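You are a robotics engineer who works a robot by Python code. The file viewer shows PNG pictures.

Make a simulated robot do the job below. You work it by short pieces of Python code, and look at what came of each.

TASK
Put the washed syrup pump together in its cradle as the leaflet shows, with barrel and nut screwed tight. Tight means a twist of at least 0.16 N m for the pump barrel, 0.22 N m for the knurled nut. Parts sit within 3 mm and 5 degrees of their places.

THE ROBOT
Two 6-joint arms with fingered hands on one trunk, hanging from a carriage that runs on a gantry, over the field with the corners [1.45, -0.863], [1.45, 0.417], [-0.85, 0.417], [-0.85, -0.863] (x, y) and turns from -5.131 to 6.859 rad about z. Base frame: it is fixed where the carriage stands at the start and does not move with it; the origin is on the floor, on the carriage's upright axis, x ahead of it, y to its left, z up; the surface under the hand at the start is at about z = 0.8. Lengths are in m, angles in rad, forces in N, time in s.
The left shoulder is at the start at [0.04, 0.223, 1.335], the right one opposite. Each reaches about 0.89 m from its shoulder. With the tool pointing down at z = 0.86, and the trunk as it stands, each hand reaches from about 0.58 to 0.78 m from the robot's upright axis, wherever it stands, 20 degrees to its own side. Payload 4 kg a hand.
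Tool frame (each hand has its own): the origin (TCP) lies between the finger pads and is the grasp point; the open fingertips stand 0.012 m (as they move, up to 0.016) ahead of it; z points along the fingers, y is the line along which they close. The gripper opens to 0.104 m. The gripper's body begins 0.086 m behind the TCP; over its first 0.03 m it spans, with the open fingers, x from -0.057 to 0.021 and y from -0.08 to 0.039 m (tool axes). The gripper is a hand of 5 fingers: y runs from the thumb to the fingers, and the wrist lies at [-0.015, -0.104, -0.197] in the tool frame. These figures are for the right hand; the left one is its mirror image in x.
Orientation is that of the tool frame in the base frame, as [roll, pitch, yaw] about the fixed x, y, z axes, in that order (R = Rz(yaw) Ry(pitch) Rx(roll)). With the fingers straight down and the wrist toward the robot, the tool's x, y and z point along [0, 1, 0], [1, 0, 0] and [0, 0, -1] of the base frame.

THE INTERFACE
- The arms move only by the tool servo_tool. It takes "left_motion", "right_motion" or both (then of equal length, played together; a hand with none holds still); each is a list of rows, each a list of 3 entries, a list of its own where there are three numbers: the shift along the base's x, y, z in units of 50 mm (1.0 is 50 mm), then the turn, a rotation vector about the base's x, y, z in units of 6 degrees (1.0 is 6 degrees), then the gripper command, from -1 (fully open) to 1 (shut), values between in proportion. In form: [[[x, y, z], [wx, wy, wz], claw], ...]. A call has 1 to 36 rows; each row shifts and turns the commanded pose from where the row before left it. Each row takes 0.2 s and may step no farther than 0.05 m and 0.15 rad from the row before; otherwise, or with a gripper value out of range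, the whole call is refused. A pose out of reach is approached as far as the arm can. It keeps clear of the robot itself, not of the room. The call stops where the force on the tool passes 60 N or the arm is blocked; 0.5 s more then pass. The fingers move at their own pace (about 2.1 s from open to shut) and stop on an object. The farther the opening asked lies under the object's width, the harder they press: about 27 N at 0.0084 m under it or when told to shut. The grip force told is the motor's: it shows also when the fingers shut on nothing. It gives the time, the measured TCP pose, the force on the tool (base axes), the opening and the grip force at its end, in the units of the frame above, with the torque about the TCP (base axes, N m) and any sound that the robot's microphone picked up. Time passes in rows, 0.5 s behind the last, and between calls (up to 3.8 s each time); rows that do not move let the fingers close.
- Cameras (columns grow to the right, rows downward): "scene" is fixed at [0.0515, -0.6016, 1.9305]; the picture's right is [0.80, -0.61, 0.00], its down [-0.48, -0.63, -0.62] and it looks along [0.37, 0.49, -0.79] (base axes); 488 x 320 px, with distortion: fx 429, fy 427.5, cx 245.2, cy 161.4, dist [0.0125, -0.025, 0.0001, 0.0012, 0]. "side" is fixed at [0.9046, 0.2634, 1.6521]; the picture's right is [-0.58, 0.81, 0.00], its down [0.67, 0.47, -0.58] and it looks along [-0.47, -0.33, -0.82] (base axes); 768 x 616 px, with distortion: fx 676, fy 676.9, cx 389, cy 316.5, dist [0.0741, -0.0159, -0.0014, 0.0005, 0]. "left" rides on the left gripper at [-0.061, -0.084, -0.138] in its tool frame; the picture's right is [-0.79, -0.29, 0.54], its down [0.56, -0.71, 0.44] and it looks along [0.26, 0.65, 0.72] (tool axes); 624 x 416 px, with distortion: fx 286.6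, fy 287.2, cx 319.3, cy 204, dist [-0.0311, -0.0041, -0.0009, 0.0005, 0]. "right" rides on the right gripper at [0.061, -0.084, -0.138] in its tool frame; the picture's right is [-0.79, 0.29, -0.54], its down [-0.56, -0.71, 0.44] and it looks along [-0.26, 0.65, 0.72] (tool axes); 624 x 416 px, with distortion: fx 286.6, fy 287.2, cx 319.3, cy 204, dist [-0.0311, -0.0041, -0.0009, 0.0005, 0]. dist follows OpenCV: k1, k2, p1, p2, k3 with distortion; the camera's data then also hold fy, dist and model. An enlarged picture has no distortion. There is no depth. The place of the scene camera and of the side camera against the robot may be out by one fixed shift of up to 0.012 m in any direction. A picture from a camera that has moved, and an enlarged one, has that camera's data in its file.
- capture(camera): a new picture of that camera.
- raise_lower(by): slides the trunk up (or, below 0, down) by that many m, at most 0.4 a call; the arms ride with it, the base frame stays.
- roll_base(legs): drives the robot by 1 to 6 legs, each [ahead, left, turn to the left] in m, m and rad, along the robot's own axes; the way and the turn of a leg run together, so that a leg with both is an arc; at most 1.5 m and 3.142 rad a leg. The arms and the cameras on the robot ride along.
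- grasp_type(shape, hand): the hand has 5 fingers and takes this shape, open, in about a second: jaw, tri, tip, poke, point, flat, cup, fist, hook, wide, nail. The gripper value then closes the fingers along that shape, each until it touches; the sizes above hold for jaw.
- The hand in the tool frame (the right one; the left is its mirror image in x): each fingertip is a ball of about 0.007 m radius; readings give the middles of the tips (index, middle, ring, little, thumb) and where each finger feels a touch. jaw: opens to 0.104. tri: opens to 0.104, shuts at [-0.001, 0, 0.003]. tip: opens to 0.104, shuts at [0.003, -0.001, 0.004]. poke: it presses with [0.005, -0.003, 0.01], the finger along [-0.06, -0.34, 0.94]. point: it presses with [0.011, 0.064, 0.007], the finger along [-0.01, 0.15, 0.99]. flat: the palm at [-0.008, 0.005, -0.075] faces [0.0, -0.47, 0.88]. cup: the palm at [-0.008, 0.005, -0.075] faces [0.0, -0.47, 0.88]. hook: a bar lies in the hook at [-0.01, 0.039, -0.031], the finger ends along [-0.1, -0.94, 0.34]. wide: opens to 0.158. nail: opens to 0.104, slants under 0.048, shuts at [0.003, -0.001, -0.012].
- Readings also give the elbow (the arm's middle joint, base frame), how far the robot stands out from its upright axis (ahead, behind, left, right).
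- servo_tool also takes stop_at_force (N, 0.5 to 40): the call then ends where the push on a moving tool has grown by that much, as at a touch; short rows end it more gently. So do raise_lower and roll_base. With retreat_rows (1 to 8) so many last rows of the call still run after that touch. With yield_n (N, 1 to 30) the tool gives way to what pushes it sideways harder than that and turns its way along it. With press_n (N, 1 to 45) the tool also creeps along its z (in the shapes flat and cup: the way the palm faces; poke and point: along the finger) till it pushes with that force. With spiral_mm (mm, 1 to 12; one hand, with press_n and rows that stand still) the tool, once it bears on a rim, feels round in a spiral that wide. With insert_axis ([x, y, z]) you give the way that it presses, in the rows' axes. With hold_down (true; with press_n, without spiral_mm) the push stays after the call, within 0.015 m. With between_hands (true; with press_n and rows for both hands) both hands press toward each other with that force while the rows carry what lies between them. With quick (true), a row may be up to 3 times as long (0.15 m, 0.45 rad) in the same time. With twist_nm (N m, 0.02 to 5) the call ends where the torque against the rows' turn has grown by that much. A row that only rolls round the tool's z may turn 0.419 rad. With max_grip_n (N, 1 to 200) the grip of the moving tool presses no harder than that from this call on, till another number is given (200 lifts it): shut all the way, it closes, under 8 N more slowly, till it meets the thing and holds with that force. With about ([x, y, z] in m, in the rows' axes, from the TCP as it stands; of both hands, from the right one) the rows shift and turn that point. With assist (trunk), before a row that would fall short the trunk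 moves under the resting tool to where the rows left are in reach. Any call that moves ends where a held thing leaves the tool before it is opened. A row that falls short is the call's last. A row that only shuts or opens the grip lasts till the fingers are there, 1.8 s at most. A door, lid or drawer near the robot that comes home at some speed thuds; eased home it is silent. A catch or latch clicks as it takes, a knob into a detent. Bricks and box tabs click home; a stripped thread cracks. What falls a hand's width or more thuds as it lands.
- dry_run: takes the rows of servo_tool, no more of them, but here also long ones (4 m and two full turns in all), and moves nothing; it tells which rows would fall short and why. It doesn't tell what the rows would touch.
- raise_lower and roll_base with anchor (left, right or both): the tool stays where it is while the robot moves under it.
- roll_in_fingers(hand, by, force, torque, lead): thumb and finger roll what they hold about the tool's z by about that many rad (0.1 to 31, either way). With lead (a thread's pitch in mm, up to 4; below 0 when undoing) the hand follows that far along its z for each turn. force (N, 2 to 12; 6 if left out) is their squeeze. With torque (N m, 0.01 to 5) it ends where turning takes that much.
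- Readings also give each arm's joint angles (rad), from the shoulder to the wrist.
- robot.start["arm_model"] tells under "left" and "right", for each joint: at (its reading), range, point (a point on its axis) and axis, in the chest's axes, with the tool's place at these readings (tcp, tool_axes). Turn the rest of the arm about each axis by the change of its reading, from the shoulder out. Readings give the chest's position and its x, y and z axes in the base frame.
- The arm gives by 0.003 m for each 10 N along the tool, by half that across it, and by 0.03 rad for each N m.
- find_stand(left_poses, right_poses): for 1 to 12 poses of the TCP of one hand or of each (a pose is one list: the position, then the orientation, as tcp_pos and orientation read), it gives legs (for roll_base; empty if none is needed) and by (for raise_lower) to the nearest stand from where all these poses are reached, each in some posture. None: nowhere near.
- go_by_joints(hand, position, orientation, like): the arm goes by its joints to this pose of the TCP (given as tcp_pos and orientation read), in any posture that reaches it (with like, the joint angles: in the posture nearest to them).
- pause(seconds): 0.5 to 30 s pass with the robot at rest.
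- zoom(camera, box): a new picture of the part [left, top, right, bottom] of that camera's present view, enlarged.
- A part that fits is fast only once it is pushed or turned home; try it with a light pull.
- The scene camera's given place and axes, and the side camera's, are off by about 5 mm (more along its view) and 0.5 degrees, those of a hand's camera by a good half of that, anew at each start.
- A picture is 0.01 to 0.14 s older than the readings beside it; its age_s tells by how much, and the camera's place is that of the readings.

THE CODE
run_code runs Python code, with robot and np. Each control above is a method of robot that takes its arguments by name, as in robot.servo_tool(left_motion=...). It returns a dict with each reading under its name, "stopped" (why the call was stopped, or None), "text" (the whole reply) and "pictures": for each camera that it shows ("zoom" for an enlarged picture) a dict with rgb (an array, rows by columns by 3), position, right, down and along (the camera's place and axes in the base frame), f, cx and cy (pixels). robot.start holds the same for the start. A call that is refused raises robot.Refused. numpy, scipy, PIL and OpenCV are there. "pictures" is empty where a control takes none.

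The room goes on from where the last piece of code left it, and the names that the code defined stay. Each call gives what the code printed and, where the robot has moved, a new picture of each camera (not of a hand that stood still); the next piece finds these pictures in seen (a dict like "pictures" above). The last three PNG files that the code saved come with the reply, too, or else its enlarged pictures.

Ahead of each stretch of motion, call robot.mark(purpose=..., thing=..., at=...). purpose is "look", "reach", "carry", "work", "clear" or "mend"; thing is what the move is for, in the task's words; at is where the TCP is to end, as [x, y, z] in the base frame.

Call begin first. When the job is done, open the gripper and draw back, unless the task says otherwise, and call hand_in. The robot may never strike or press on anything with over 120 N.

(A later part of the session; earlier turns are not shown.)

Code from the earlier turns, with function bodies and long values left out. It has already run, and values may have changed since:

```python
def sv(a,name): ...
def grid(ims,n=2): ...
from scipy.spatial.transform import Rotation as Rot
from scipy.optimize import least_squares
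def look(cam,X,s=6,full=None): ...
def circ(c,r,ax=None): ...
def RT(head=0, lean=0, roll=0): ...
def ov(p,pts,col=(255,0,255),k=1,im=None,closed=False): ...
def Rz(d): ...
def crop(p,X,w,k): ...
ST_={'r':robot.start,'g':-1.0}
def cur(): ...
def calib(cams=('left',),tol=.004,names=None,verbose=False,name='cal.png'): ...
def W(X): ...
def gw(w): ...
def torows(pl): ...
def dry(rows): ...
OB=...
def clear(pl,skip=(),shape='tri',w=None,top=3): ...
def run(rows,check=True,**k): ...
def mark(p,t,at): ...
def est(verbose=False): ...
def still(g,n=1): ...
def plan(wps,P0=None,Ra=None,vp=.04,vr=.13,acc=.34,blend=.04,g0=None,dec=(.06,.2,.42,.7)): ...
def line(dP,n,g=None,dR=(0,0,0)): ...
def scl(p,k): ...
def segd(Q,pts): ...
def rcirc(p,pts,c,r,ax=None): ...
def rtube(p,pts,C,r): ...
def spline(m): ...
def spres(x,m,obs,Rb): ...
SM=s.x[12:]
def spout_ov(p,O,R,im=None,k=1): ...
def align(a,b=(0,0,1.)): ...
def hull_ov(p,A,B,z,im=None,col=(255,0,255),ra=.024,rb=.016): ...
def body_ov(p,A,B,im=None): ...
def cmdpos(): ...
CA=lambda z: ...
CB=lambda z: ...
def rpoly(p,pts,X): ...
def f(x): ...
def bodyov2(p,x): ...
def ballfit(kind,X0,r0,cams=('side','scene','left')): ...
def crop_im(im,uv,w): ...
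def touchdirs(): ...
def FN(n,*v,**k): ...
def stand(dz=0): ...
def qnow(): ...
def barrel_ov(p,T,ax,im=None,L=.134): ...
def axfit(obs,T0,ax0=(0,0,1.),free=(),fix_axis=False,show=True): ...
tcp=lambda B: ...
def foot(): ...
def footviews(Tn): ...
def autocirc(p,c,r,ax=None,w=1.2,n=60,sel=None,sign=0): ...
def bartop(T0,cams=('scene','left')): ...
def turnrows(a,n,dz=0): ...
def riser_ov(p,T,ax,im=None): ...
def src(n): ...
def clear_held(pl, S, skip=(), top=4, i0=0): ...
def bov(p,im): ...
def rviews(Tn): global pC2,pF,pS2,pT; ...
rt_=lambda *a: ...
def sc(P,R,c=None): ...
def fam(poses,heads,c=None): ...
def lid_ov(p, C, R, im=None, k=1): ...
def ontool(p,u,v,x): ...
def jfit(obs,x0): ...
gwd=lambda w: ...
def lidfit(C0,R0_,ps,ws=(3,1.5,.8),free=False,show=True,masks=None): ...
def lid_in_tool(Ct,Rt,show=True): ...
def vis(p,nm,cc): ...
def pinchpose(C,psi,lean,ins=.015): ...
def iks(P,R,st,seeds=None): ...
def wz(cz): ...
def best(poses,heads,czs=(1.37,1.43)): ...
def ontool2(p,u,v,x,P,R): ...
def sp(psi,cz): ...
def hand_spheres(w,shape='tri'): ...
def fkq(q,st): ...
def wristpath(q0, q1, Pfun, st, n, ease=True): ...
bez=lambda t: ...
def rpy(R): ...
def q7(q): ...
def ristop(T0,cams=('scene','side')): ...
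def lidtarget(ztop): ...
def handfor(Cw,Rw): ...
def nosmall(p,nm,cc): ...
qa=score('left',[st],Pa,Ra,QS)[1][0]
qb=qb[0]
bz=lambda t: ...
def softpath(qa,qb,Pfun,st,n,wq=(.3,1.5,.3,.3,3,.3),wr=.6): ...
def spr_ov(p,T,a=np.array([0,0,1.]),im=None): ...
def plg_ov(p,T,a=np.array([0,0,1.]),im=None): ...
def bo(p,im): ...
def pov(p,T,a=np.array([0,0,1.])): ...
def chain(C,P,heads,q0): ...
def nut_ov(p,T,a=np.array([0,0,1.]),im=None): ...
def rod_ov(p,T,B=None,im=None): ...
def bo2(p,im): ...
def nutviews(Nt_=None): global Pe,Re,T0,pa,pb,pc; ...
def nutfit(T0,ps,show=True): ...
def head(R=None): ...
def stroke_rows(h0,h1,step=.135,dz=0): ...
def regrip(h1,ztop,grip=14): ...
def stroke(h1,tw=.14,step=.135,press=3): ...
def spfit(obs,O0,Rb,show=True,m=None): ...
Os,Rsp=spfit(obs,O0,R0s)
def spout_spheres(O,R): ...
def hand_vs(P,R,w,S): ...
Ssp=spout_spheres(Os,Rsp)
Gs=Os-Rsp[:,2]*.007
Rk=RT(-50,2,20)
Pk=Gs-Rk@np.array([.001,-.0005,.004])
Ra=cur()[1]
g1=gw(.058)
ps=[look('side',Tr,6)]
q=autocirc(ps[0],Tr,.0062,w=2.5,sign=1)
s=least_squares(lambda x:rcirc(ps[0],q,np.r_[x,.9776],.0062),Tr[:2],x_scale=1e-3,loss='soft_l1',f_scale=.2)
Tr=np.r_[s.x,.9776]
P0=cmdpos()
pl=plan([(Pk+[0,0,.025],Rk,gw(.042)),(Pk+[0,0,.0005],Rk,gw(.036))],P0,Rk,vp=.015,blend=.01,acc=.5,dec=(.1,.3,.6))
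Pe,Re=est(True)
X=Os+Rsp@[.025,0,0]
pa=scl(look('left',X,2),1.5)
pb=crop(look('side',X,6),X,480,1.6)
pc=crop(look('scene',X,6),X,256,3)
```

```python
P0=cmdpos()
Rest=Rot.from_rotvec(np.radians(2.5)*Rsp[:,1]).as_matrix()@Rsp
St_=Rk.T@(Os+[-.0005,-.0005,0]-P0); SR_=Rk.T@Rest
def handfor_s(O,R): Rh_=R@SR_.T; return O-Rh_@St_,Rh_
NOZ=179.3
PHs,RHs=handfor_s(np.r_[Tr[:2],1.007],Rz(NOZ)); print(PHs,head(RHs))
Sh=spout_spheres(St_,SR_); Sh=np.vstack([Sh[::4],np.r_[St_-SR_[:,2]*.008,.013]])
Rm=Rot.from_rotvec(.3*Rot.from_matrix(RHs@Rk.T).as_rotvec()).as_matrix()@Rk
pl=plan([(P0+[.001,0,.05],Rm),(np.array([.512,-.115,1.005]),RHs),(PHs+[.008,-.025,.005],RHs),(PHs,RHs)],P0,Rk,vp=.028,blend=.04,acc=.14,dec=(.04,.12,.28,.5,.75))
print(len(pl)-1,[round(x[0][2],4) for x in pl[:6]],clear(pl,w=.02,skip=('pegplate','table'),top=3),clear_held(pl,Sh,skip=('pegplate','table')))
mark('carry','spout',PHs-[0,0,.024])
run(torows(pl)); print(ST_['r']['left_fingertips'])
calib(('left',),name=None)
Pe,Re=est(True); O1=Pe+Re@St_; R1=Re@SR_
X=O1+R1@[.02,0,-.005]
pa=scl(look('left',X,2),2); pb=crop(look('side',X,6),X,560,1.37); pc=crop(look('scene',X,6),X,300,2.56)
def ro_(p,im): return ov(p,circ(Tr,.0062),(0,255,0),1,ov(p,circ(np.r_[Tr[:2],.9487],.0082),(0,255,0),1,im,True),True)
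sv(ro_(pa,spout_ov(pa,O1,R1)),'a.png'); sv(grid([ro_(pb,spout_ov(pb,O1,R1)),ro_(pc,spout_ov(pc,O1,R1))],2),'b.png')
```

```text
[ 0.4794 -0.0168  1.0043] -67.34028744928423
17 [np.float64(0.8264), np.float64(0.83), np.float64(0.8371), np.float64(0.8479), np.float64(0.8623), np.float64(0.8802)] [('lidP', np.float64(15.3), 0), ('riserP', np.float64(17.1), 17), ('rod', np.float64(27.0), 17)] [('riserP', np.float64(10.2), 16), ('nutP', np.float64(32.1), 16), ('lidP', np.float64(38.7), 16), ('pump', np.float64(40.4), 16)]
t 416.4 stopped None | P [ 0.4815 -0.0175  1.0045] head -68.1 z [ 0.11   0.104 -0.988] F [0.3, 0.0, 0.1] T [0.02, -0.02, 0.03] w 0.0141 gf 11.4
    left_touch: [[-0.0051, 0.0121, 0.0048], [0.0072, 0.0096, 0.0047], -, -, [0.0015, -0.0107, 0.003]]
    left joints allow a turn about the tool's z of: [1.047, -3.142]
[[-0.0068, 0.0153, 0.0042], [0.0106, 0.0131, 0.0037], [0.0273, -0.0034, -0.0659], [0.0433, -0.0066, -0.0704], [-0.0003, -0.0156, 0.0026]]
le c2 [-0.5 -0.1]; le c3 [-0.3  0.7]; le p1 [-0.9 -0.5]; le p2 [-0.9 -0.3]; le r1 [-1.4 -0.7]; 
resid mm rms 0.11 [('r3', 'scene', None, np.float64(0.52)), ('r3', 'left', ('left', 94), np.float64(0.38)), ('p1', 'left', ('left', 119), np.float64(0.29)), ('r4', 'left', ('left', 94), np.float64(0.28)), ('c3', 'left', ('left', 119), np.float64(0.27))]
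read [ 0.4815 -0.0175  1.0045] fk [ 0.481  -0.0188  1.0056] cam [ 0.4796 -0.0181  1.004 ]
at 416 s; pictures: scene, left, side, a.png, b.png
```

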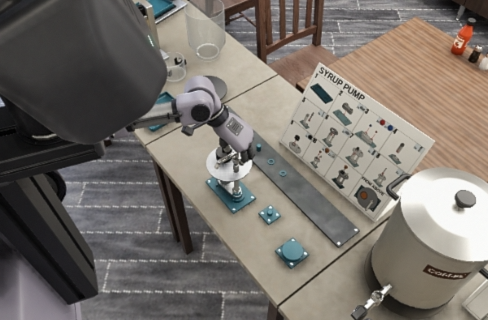

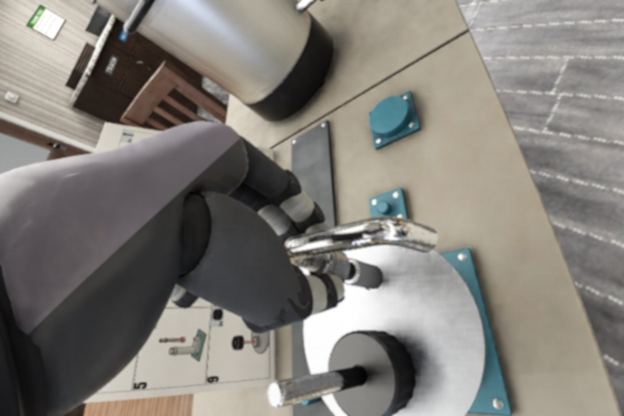

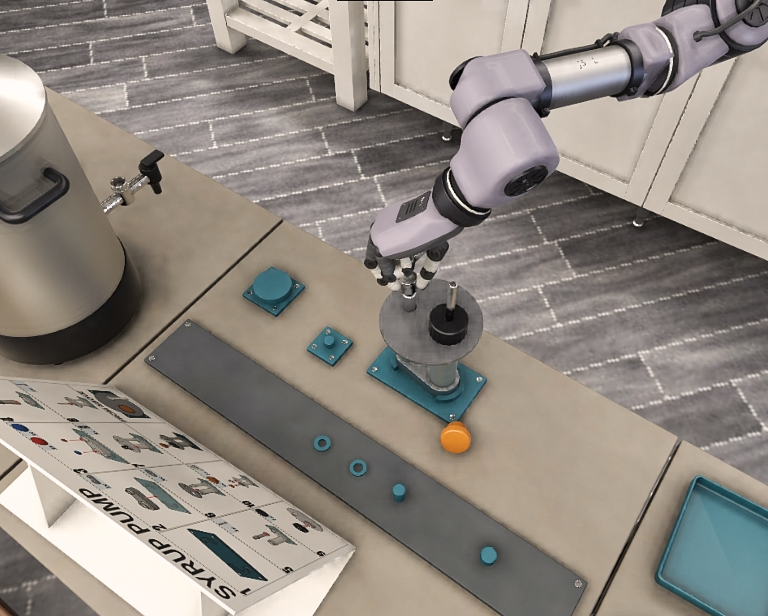

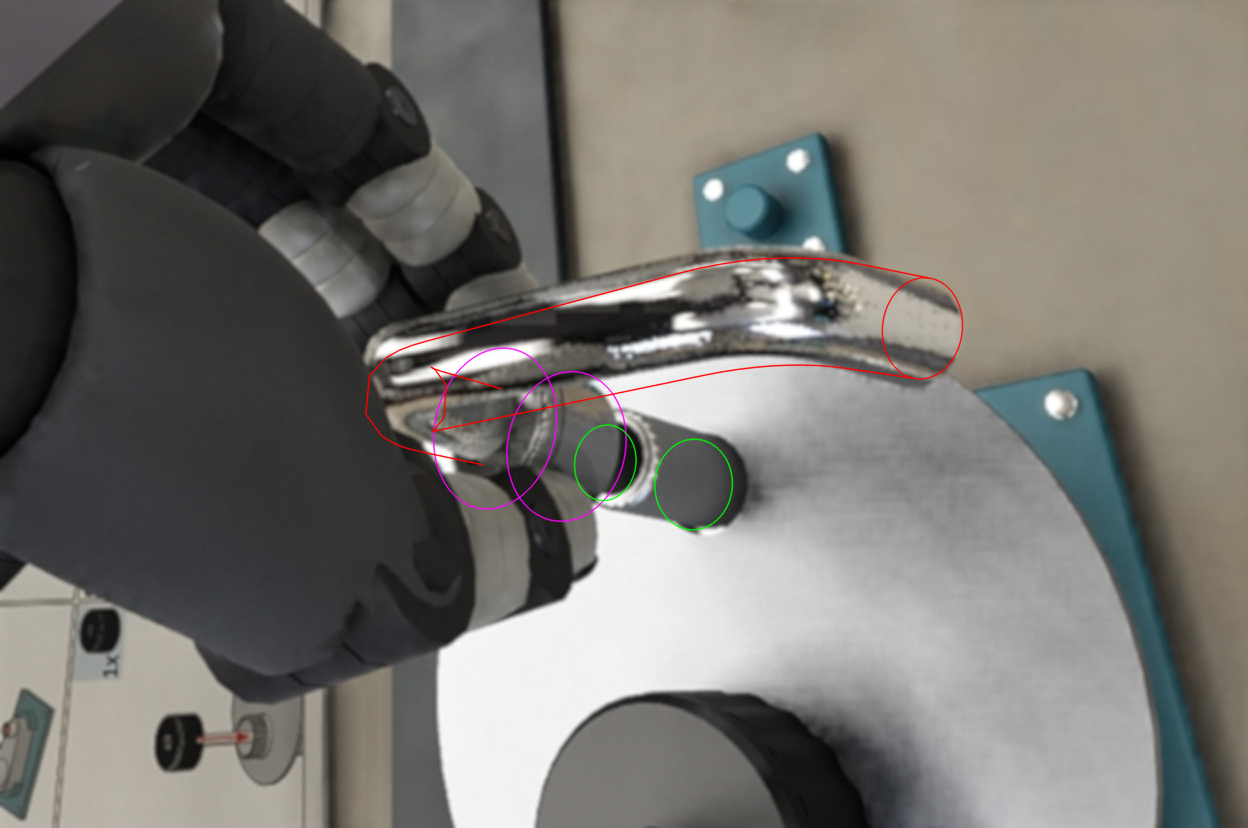

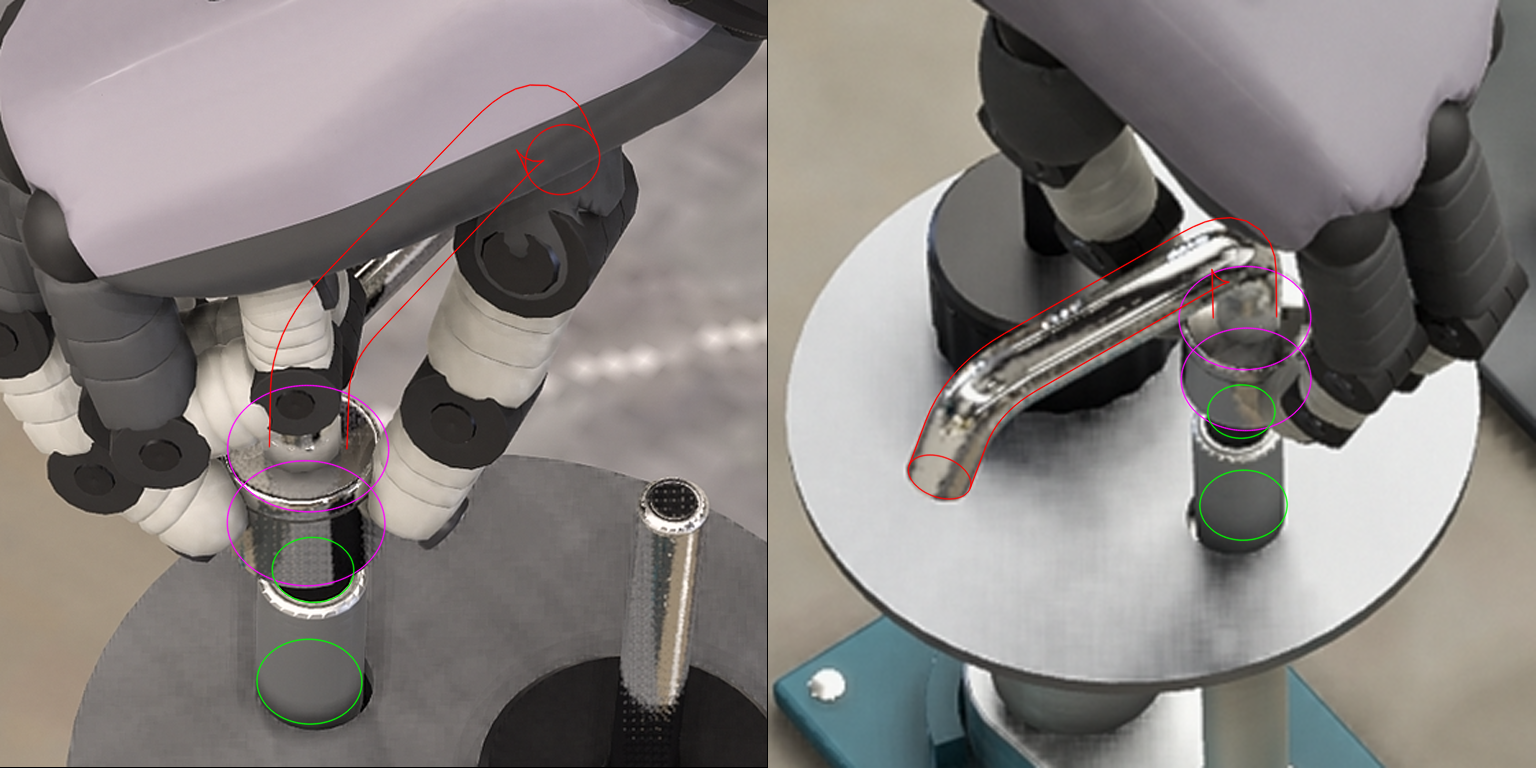

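```python
X=O1-[0,0,.018]
pa2=scl(look('left',O1+R1@[.003,0,-.012],5),2); pb2=crop(look('side',X,6),X,300,2.5); pc2=crop(look('scene',O1+R1@[.026,0,-.008],6),O1+R1@[.026,0,-.008],200,5)
sv(pa2['rgb'],'a.png'); sv(pb2['rgb'],'b.png'); sv(pc2['rgb'],'c.png')
```

```text
at 416 s; pictures: a.png, b.png, c.png
```

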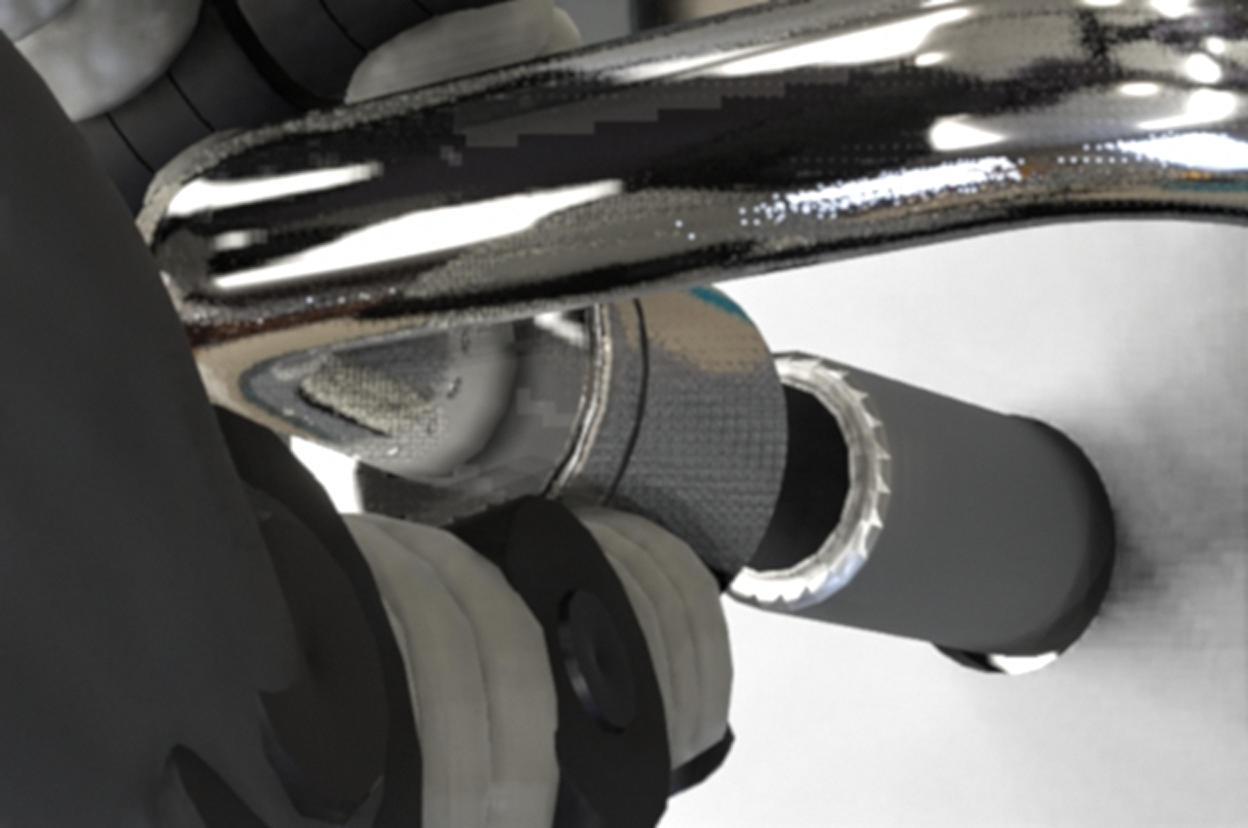

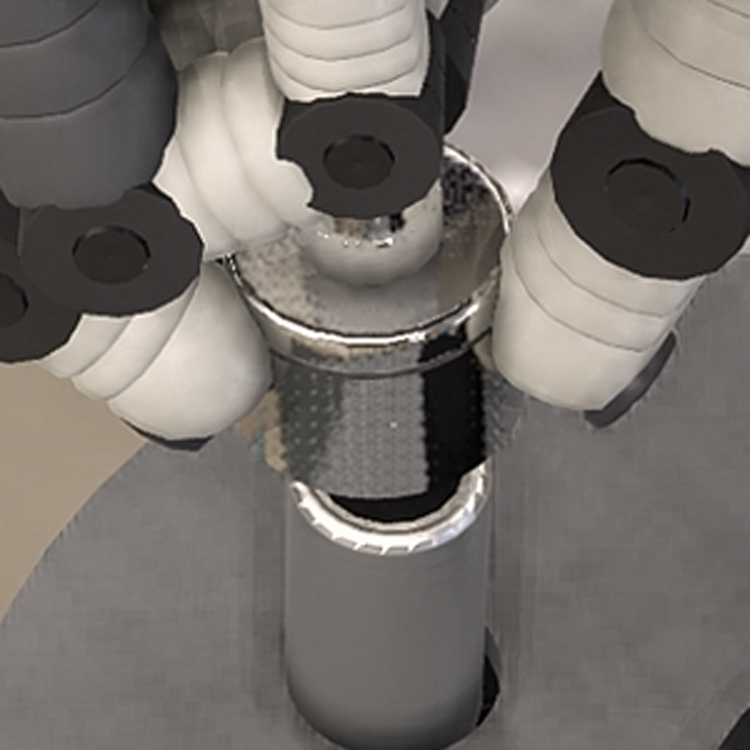

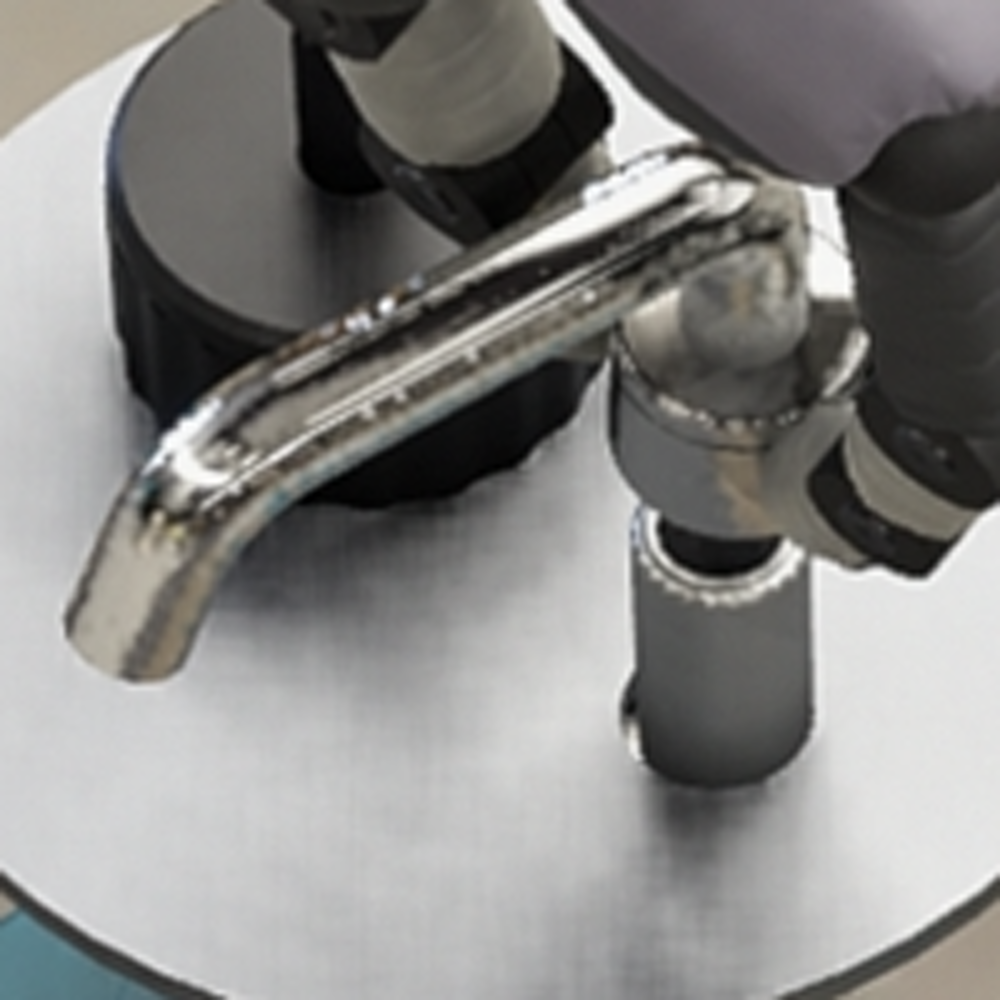

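```python
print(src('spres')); print(SM)
Z=(0,0)
obs=[(pa2,Z,'tube',[(350,100),(580,48),(740,5),(600,305),(800,263),(1000,226),(1150,218),(300,435),(430,480)]),
(pa2,Z,'top',[(610,330),(600,420),(565,485)]),
(pa2,Z,'bot',[(715,287),(770,345),(787,430),(775,510),(745,565)]),
(pb2,Z,'top',[(228,262),(275,322),(370,347),(460,322),(513,235),(470,160)]),
(pb2,Z,'bot',[(255,450),(310,487),(380,498),(450,485),(505,445)]),
(pc2,Z,'tube',[(250,362),(400,288),(600,182),(300,505),(450,412),(600,335),(110,515),(215,590)]),
(pc2,Z,'end',[(66,625),(95,668),(145,683),(185,665)]),
(pc2,Z,'bot',[(625,475),(680,523),(750,536)]),
(pa,Z,'tube',[(400,325),(560,283),(750,247),(620,374),(770,356),(880,374)]),
(pa,Z,'end',[(962,330),(935,378)])]
O2,R2=spfit(obs,O1,R1)
rob=[(pa2,Z,(0,.0062),[(800,390),(843,435),(848,490),(820,548),(770,570)]),(pa2,Z,('side',0,.03,.0082),[(900,382),(1000,413),(830,621),(930,641)]),
(pb2,Z,(0,.0062),[(345,511),(395,523),(445,508)]),(pb2,Z,('side',0,.03,.0082),[(286,540),(287,670),(490,530),(483,640)]),
(pc2,Z,(0,.0062),[(662,540),(690,568),(725,576),(770,555)]),(pc2,Z,('side',0,.03,.0082),[(632,570),(638,690),(812,580),(814,700)])]
Tr2,_,_=axfit(rob,Tr,fix_axis=True)
B2=O2-R2[:,2]*SM[10]; print('socket bottom',B2,'riser',Tr2,'d',(B2-Tr2)*1000)
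ims=[]
for p in (pa2,pb2,pc2):
    im=spout_ov(p,O2,R2); im=ov(p,circ(Tr2,.0062),(0,255,0),1,im,True); im=ov(p,circ(Tr2,.0082),(0,255,0),1,im,True); ims.append(im)
for i,im in enumerate(ims): sv(im,'f%d.png'%i)
```

```text
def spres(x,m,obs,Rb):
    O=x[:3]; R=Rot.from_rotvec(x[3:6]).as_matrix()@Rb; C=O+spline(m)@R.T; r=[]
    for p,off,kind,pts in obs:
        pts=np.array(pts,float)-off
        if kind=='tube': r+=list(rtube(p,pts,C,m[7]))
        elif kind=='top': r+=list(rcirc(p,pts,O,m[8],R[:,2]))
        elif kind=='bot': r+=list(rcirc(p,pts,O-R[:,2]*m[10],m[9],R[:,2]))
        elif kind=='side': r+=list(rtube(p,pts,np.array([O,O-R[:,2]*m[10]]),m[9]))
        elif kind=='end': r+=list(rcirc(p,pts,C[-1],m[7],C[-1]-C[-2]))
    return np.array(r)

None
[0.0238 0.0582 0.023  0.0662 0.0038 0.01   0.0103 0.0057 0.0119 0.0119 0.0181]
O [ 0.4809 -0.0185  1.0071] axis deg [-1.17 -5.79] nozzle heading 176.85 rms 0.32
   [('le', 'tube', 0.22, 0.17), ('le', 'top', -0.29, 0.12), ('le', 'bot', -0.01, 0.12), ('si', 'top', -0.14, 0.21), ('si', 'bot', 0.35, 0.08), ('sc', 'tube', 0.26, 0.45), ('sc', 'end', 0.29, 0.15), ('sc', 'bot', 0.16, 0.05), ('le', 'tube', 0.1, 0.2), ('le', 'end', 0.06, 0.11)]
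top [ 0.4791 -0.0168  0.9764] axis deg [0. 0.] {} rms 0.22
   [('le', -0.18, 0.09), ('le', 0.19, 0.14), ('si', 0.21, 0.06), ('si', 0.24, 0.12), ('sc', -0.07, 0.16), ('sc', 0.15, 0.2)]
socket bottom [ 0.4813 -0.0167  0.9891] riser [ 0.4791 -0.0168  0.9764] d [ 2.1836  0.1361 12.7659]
at 416 s; pictures: f0.png, f1.png, f2.png
```

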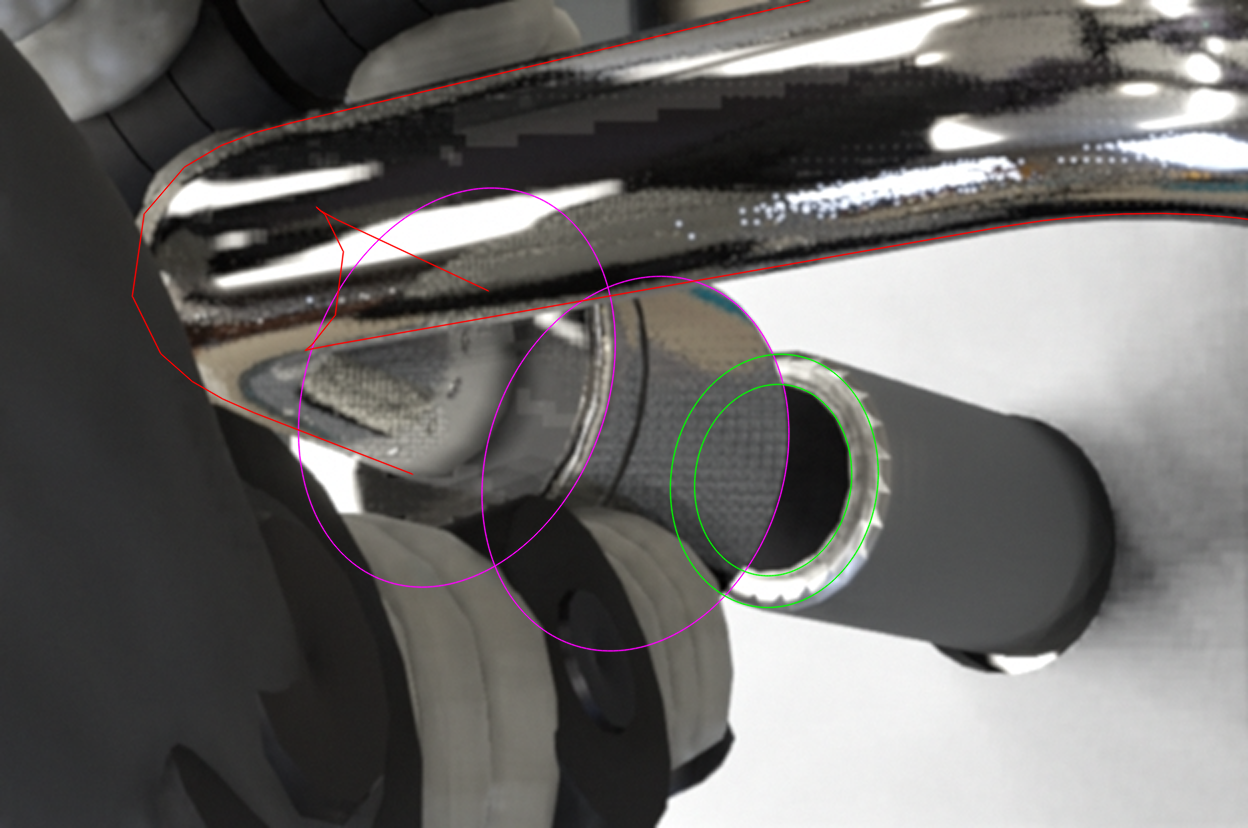

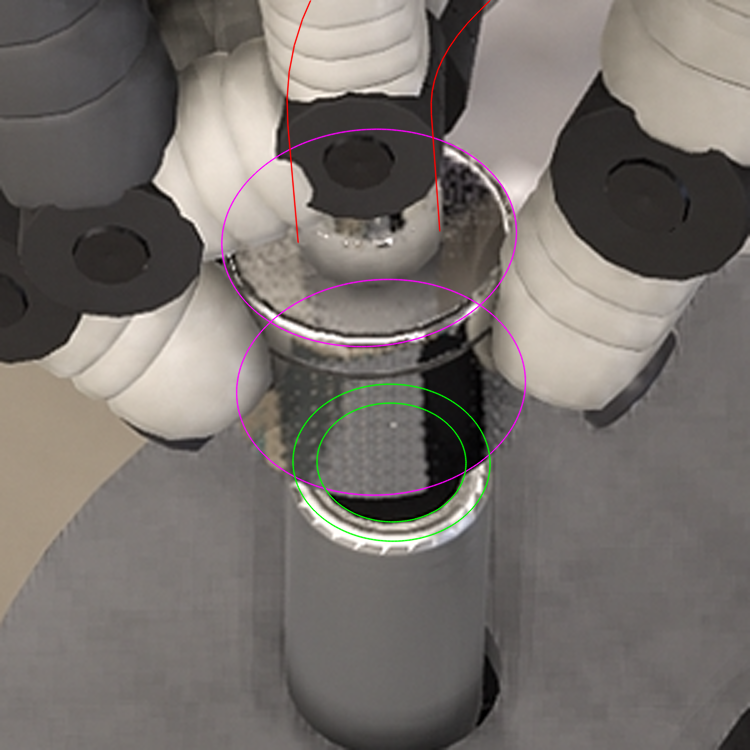

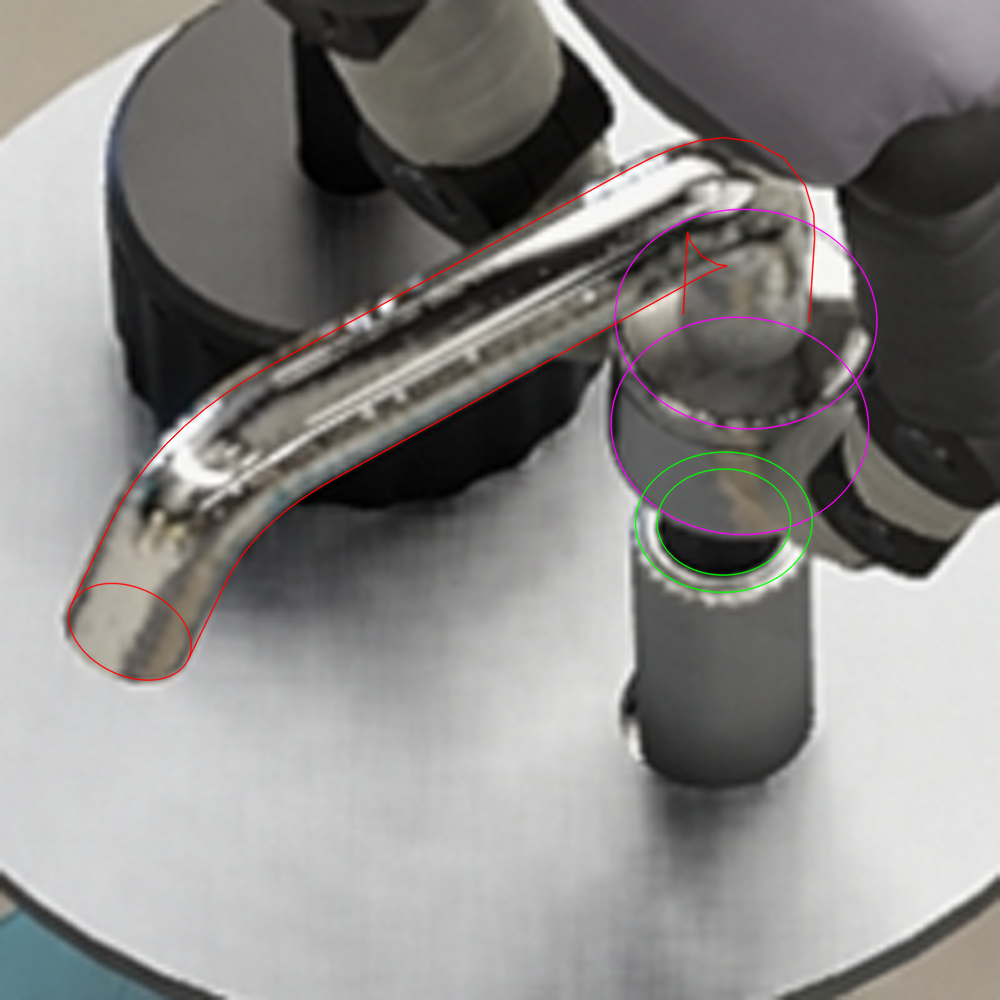

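```python
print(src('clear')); print(OB)
Pc=cmdpos(); Pr,Rr=cur(); print(Pc,Pr)
Rgoal=Rz(179.3) if abs(Rz(90)[0,1]+1)<1e-6 else None
print(Rgoal)
dR=Rgoal@R2.T; print(np.degrees(Rot.from_matrix(dR).as_rotvec()))
def sp_goal(h): 
    Bn=Tr2+[0,0,h]; return Bn+dR@(Pc-B2),dR@Rr
Pg,Rg=sp_goal(.003); print(Pg,head(Rg),Rg[:,2])
pl=plan([(Pg,Rg)],Pc,Rr,vp=.004,vr=.04); rows=torows(pl); print(len(rows)); print(dry(rows)[:400])
Pe,Re=sp_goal(-.016)
pl2=plan([(Pg,Rg),(Pe,Re)],Pc,Rr,vp=.004,vr=.04); print(dry(torows(pl2))[:400])
print(clear(pl2,w=.024))
```

```text
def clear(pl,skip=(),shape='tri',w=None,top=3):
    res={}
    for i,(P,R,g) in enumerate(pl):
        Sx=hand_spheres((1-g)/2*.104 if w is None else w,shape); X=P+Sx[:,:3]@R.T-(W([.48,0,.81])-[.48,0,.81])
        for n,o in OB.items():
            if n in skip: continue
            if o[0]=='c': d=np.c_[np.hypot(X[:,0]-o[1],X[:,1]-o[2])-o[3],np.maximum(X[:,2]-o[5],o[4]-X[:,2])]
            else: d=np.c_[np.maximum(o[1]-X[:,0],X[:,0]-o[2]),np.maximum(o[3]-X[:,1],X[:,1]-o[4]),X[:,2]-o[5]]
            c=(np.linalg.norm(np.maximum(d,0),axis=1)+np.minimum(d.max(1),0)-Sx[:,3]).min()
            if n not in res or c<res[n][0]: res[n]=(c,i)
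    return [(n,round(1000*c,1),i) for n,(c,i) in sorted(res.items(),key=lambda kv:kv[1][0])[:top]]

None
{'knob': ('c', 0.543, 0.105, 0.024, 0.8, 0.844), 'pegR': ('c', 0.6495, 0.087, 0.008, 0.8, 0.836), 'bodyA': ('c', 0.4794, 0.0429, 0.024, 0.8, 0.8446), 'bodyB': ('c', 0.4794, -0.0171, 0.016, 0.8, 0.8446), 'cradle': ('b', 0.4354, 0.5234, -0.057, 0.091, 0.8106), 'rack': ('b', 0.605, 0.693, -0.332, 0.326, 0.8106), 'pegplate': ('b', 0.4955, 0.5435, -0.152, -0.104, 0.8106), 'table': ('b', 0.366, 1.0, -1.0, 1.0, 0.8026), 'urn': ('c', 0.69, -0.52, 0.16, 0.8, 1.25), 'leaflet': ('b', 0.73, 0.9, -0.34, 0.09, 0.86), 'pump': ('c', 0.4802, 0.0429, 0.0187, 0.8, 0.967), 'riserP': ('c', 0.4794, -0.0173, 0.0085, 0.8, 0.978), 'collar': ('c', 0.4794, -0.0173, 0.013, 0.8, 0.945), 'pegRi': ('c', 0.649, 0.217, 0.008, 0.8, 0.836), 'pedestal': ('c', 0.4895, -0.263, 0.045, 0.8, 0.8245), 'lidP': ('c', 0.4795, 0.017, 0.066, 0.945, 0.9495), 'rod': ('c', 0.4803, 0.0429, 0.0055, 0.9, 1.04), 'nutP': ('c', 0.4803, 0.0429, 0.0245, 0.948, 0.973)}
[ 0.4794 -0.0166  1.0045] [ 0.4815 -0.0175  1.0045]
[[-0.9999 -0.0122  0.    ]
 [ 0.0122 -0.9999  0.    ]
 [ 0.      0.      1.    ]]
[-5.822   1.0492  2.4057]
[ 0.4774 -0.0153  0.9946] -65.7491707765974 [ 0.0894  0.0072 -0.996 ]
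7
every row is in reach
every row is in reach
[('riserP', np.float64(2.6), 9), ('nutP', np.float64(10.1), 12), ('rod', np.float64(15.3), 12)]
at 416 s; pictures: scene, side
```

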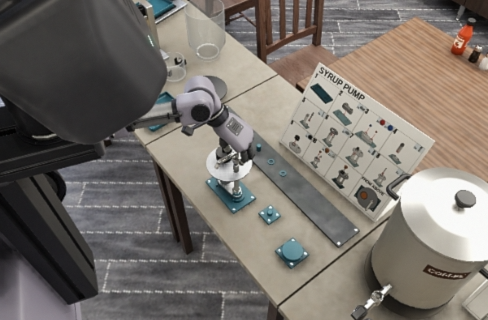

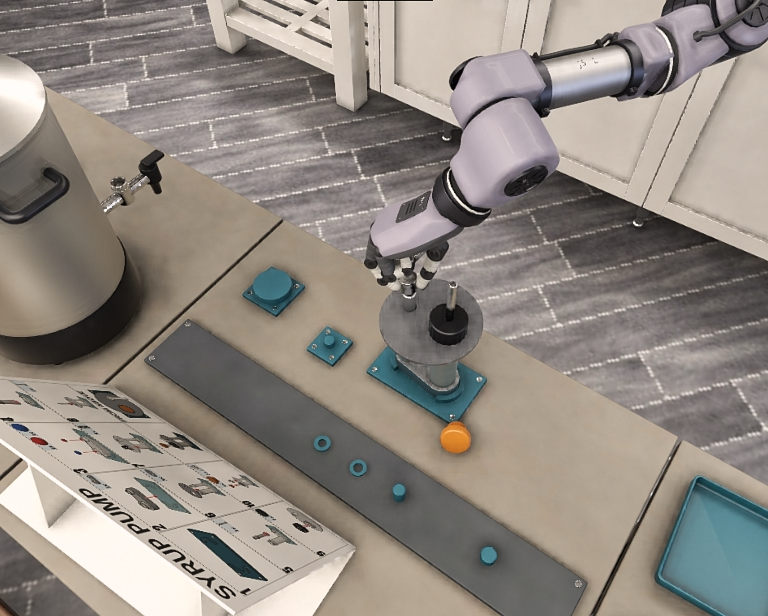

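```python
mark('carry','spout',Pg)
r=run(rows+still(1,1))
Ba=Tr2+[0,0,.003]; O3=Ba+[0,0,SM[10]]; R3=Rgoal
qa=look('left',Ba+[0,0,.008],4); qb=look('side',Ba+[0,0,.003],6); qc=look('scene',Ba+[-.015,0,.008],6)
qb=crop(qb,Ba+[0,0,.003],250,3); qc=crop(qc,Ba+[-.02,0,.012],250,4); qa=scl(qa,2)
for i,p in enumerate((qa,qb,qc)):
    im=spout_ov(p,O3,R3); im=ov(p,circ(Tr2,.0082),(0,255,0),1,im,True); sv(im,'f%d.png'%i)
```

```text
t 418.0 stopped None | P [ 0.4787 -0.0158  0.9943] head -65.5 z [ 0.087  0.014 -0.996] F [0.5, 0.7, -0.5] T [0.05, -0.01, 0.0] w 0.0141 gf 11.5
    left_touch: [[-0.0043, 0.011, 0.004], [0.0069, 0.0103, 0.0042], -, -, [0.0009, -0.0113, 0.0035]]
    left joints allow a turn about the tool's z of: [1.047, -2.967]
Traceback (most recent call last):
  File "code162", line 4, in <module>
    qa=look('left',Ba+[0,0,.008],4); qb=look('side',Ba+[0,0,.003],6); qc=look('scene',Ba+[-.015,0,.008],6)
  File "code6", line 28, in look
    full=full or cap(cam); u,v=proj(full,X); return zt(cam,u,v,s)
                                                    ~~^^^^^^^^^^^
  File "code6", line 26, in zt
    def zt(cam,u,v,s=6): return tag(zc(cam,u,v,s),cam)
                                    ~~^^^^^^^^^^^
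  File "code2", line 8, in zc
    return Z(cam,[l,t,l+w,t+h])
TypeError: 'tuple' object is not callable
at 418 s; pictures: scene, left, side
```

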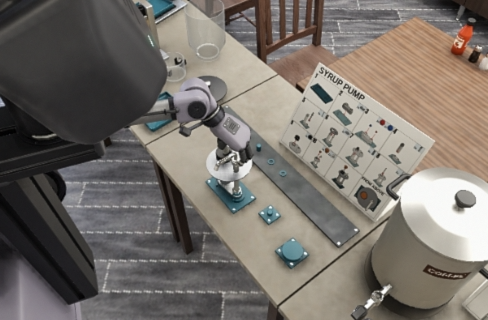

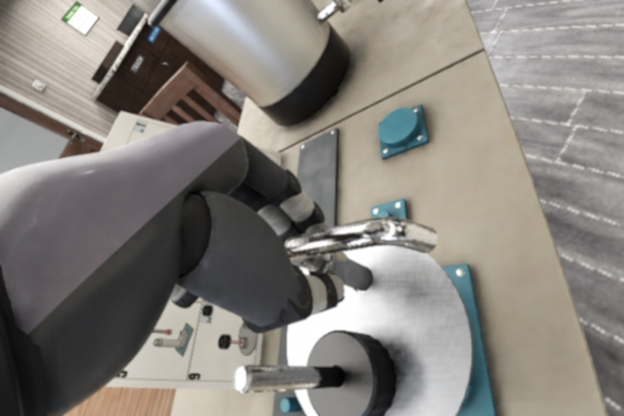

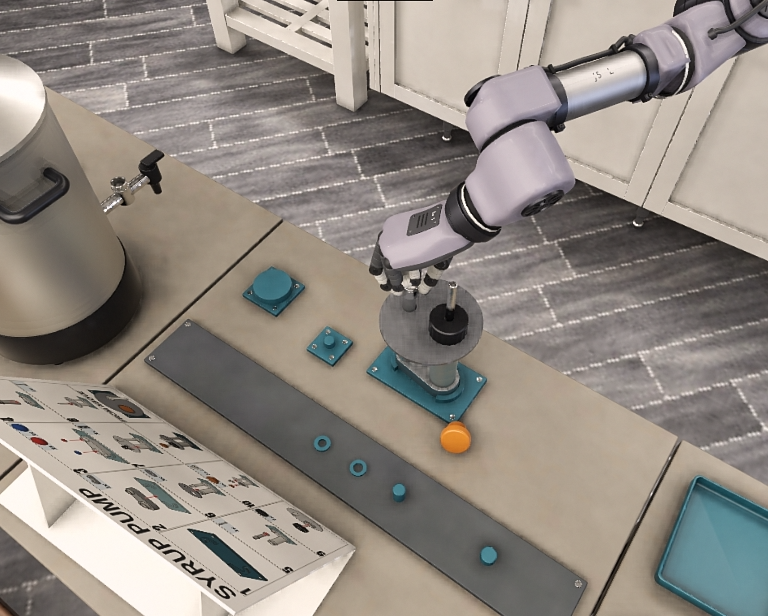

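```python
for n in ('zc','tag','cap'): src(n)
def Z(cam,box): return robot.zoom(camera=cam,box=[int(round(b)) for b in box])['pictures']['zoom']
O0_=(0,0)
qa=look('left',Ba+[-.005,0,.008],4); qb=look('side',Ba+[0,0,.003],6); qc=look('scene',Ba+[-.015,0,.008],6)
print(qa['rgb'].shape,qb['rgb'].shape,qc['rgb'].shape)
qb=crop(qb,Ba+[0,0,.003],250,3); qc=crop(qc,Ba+[-.02,0,.012],250,4); qa=scl(qa,2)
for i,p in enumerate((qa,qb,qc)):
    im=spout_ov(p,O3,R3); im=ov(p,circ(Tr2,.0082),(0,255,0),1,im,True); sv(im,'f%d.png'%i)
```

```text
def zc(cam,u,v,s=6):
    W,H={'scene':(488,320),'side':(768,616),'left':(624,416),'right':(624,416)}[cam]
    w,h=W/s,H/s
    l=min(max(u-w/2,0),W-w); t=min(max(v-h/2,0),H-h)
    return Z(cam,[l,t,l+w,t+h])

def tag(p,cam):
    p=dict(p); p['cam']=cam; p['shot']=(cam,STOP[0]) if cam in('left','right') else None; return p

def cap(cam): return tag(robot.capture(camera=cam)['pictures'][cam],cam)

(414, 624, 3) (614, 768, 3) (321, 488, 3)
at 418 s; pictures: f0.png, f1.png, f2.png
```

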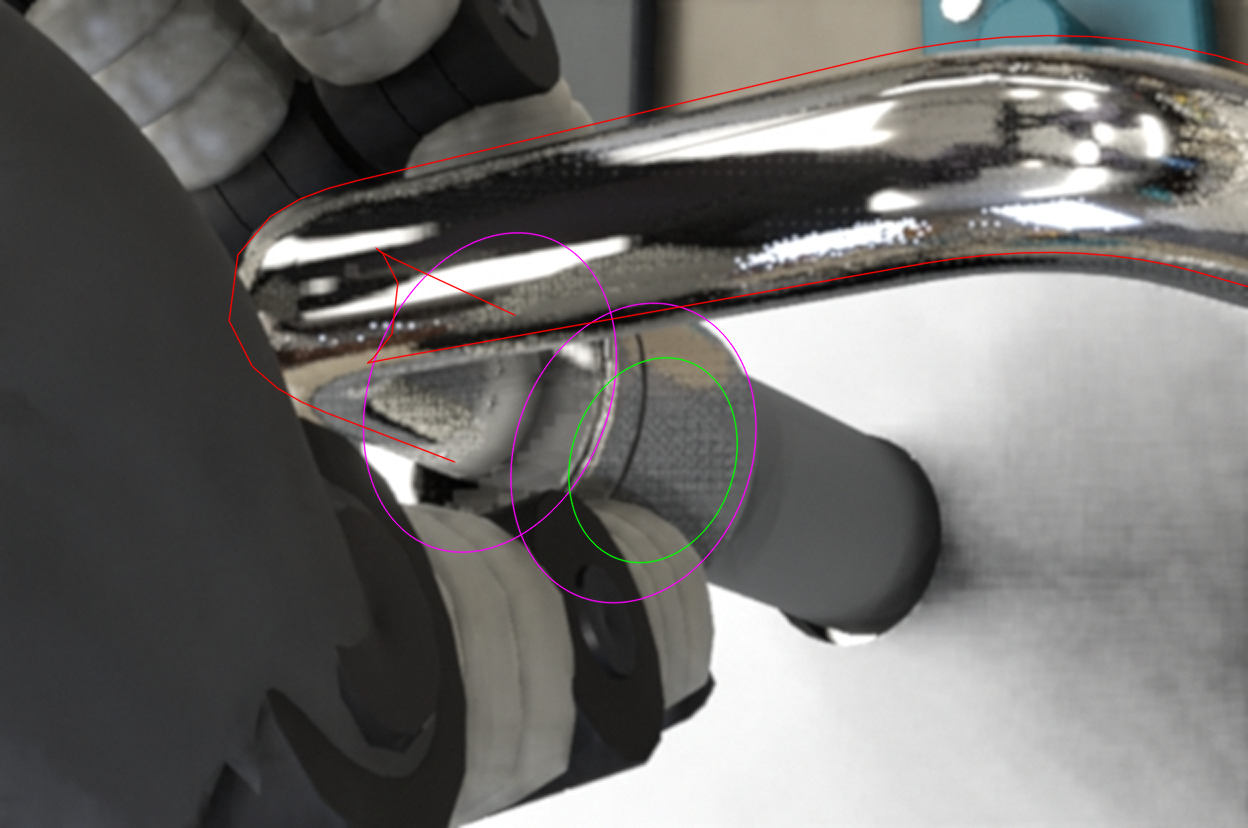

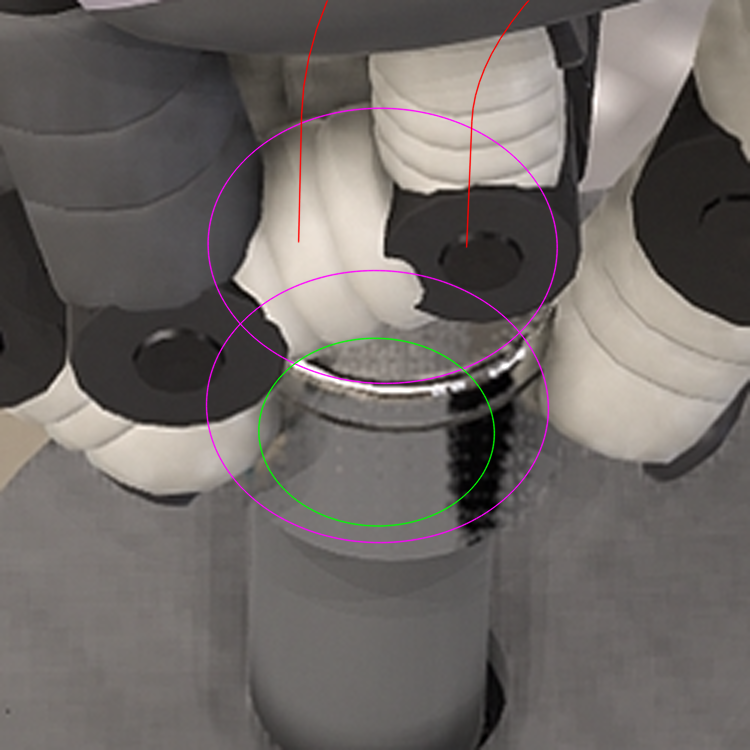

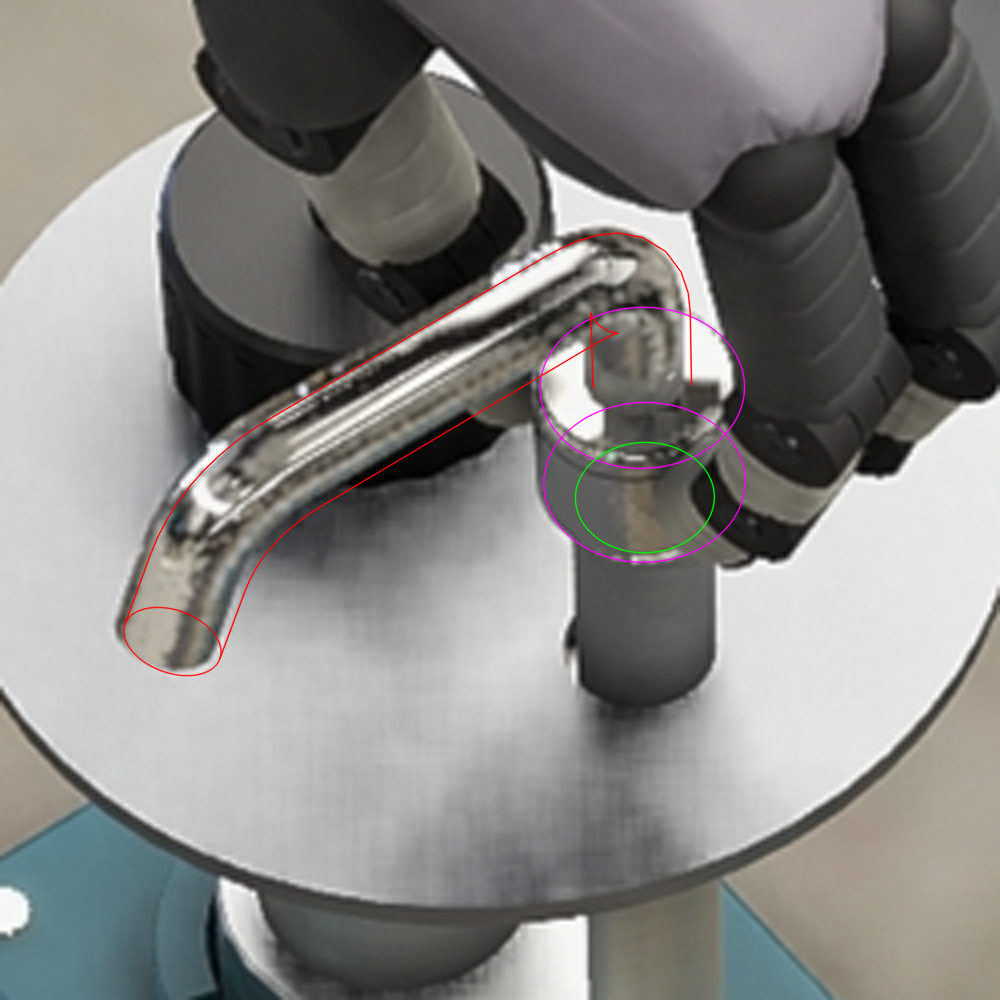

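```python
obs=[(qa,O0_,'tube',[(405,172),(600,125),(920,55),(1050,45),(560,347),(700,320),(900,284),(1050,272),(1200,295),(350,425),(450,468)]),
(qa,O0_,'top',[(612,360),(606,420),(570,488)]),
(qa,O0_,'bot',[(702,324),(745,375)]),
(qb,O0_,'top',[(300,375),(350,393),(400,398),(470,388),(530,350)]),
(qb,O0_,'bot',[(280,527),(340,553),(400,561),(470,548),(520,515)]),
(qc,O0_,'tube',[(300,378),(420,311),(545,242),(300,508),(400,445),(500,385),(140,545),(240,590),(680,300)]),
(qc,O0_,'end',[(117,625),(135,655),(175,670),(212,660)]),
(qc,O0_,'side',[(534,420),(537,470)]),
(qc,O0_,'bot',[(545,515),(580,550),(635,563)])]
O4,R4=spfit(obs,O3,R3)
rob=[(qa,O0_,('side',0,.028,.0082),[(760,383),(860,430),(715,586),(790,612)]),
(qb,O0_,('side',0,.028,.0082),[(250,560),(250,690),(494,570),(490,650)]),
(qc,O0_,('side',0,.028,.0082),[(576,560),(578,650),(716,580),(716,650)])]
f=lambda x:np.concatenate([rtube(p,np.array(pts,float),np.array([[x[0],x[1],.976],[x[0],x[1],.948]]),x[2]) for p,_,_,pts in rob])
s=least_squares(f,[.479,-.017,.0082],x_scale=1e-3); print(s.x,s.fun.round(2))
B4=O4-R4[:,2]*SM[10]; print('socket bottom',B4,'d',(B4[:2]-s.x[:2])*1000,B4[2]-Tr2[2]); print(cmdpos())
```

```text
O [ 0.4791 -0.0156  0.997 ] axis deg [1.05 0.56] nozzle heading 179.72 rms 0.51
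   [('le', 'tube', 0.11, 0.59), ('le', 'top', -0.56, 0.3), ('le', 'bot', 0.07, 0.13), ('si', 'top', 0.07, 0.05), ('si', 'bot', 0.55, 0.08), ('sc', 'tube', 0.23, 0.51), ('sc', 'end', 0.48, 0.14), ('sc', 'side', -0.01, 0.11), ('sc', 'bot', 0.41, 0.18)]
[ 0.4785 -0.0174  0.0084] [-0.1   0.06 -0.09 -0.22  0.03  0.14  0.37  0.35 -0.3  -0.18  0.02 -0.07]
socket bottom [ 0.4788 -0.0158  0.9789] d [0.3227 1.6181] 0.0025532720668512976
[ 0.4775 -0.0151  0.9945]
at 418 s; pictures: scene, side
```

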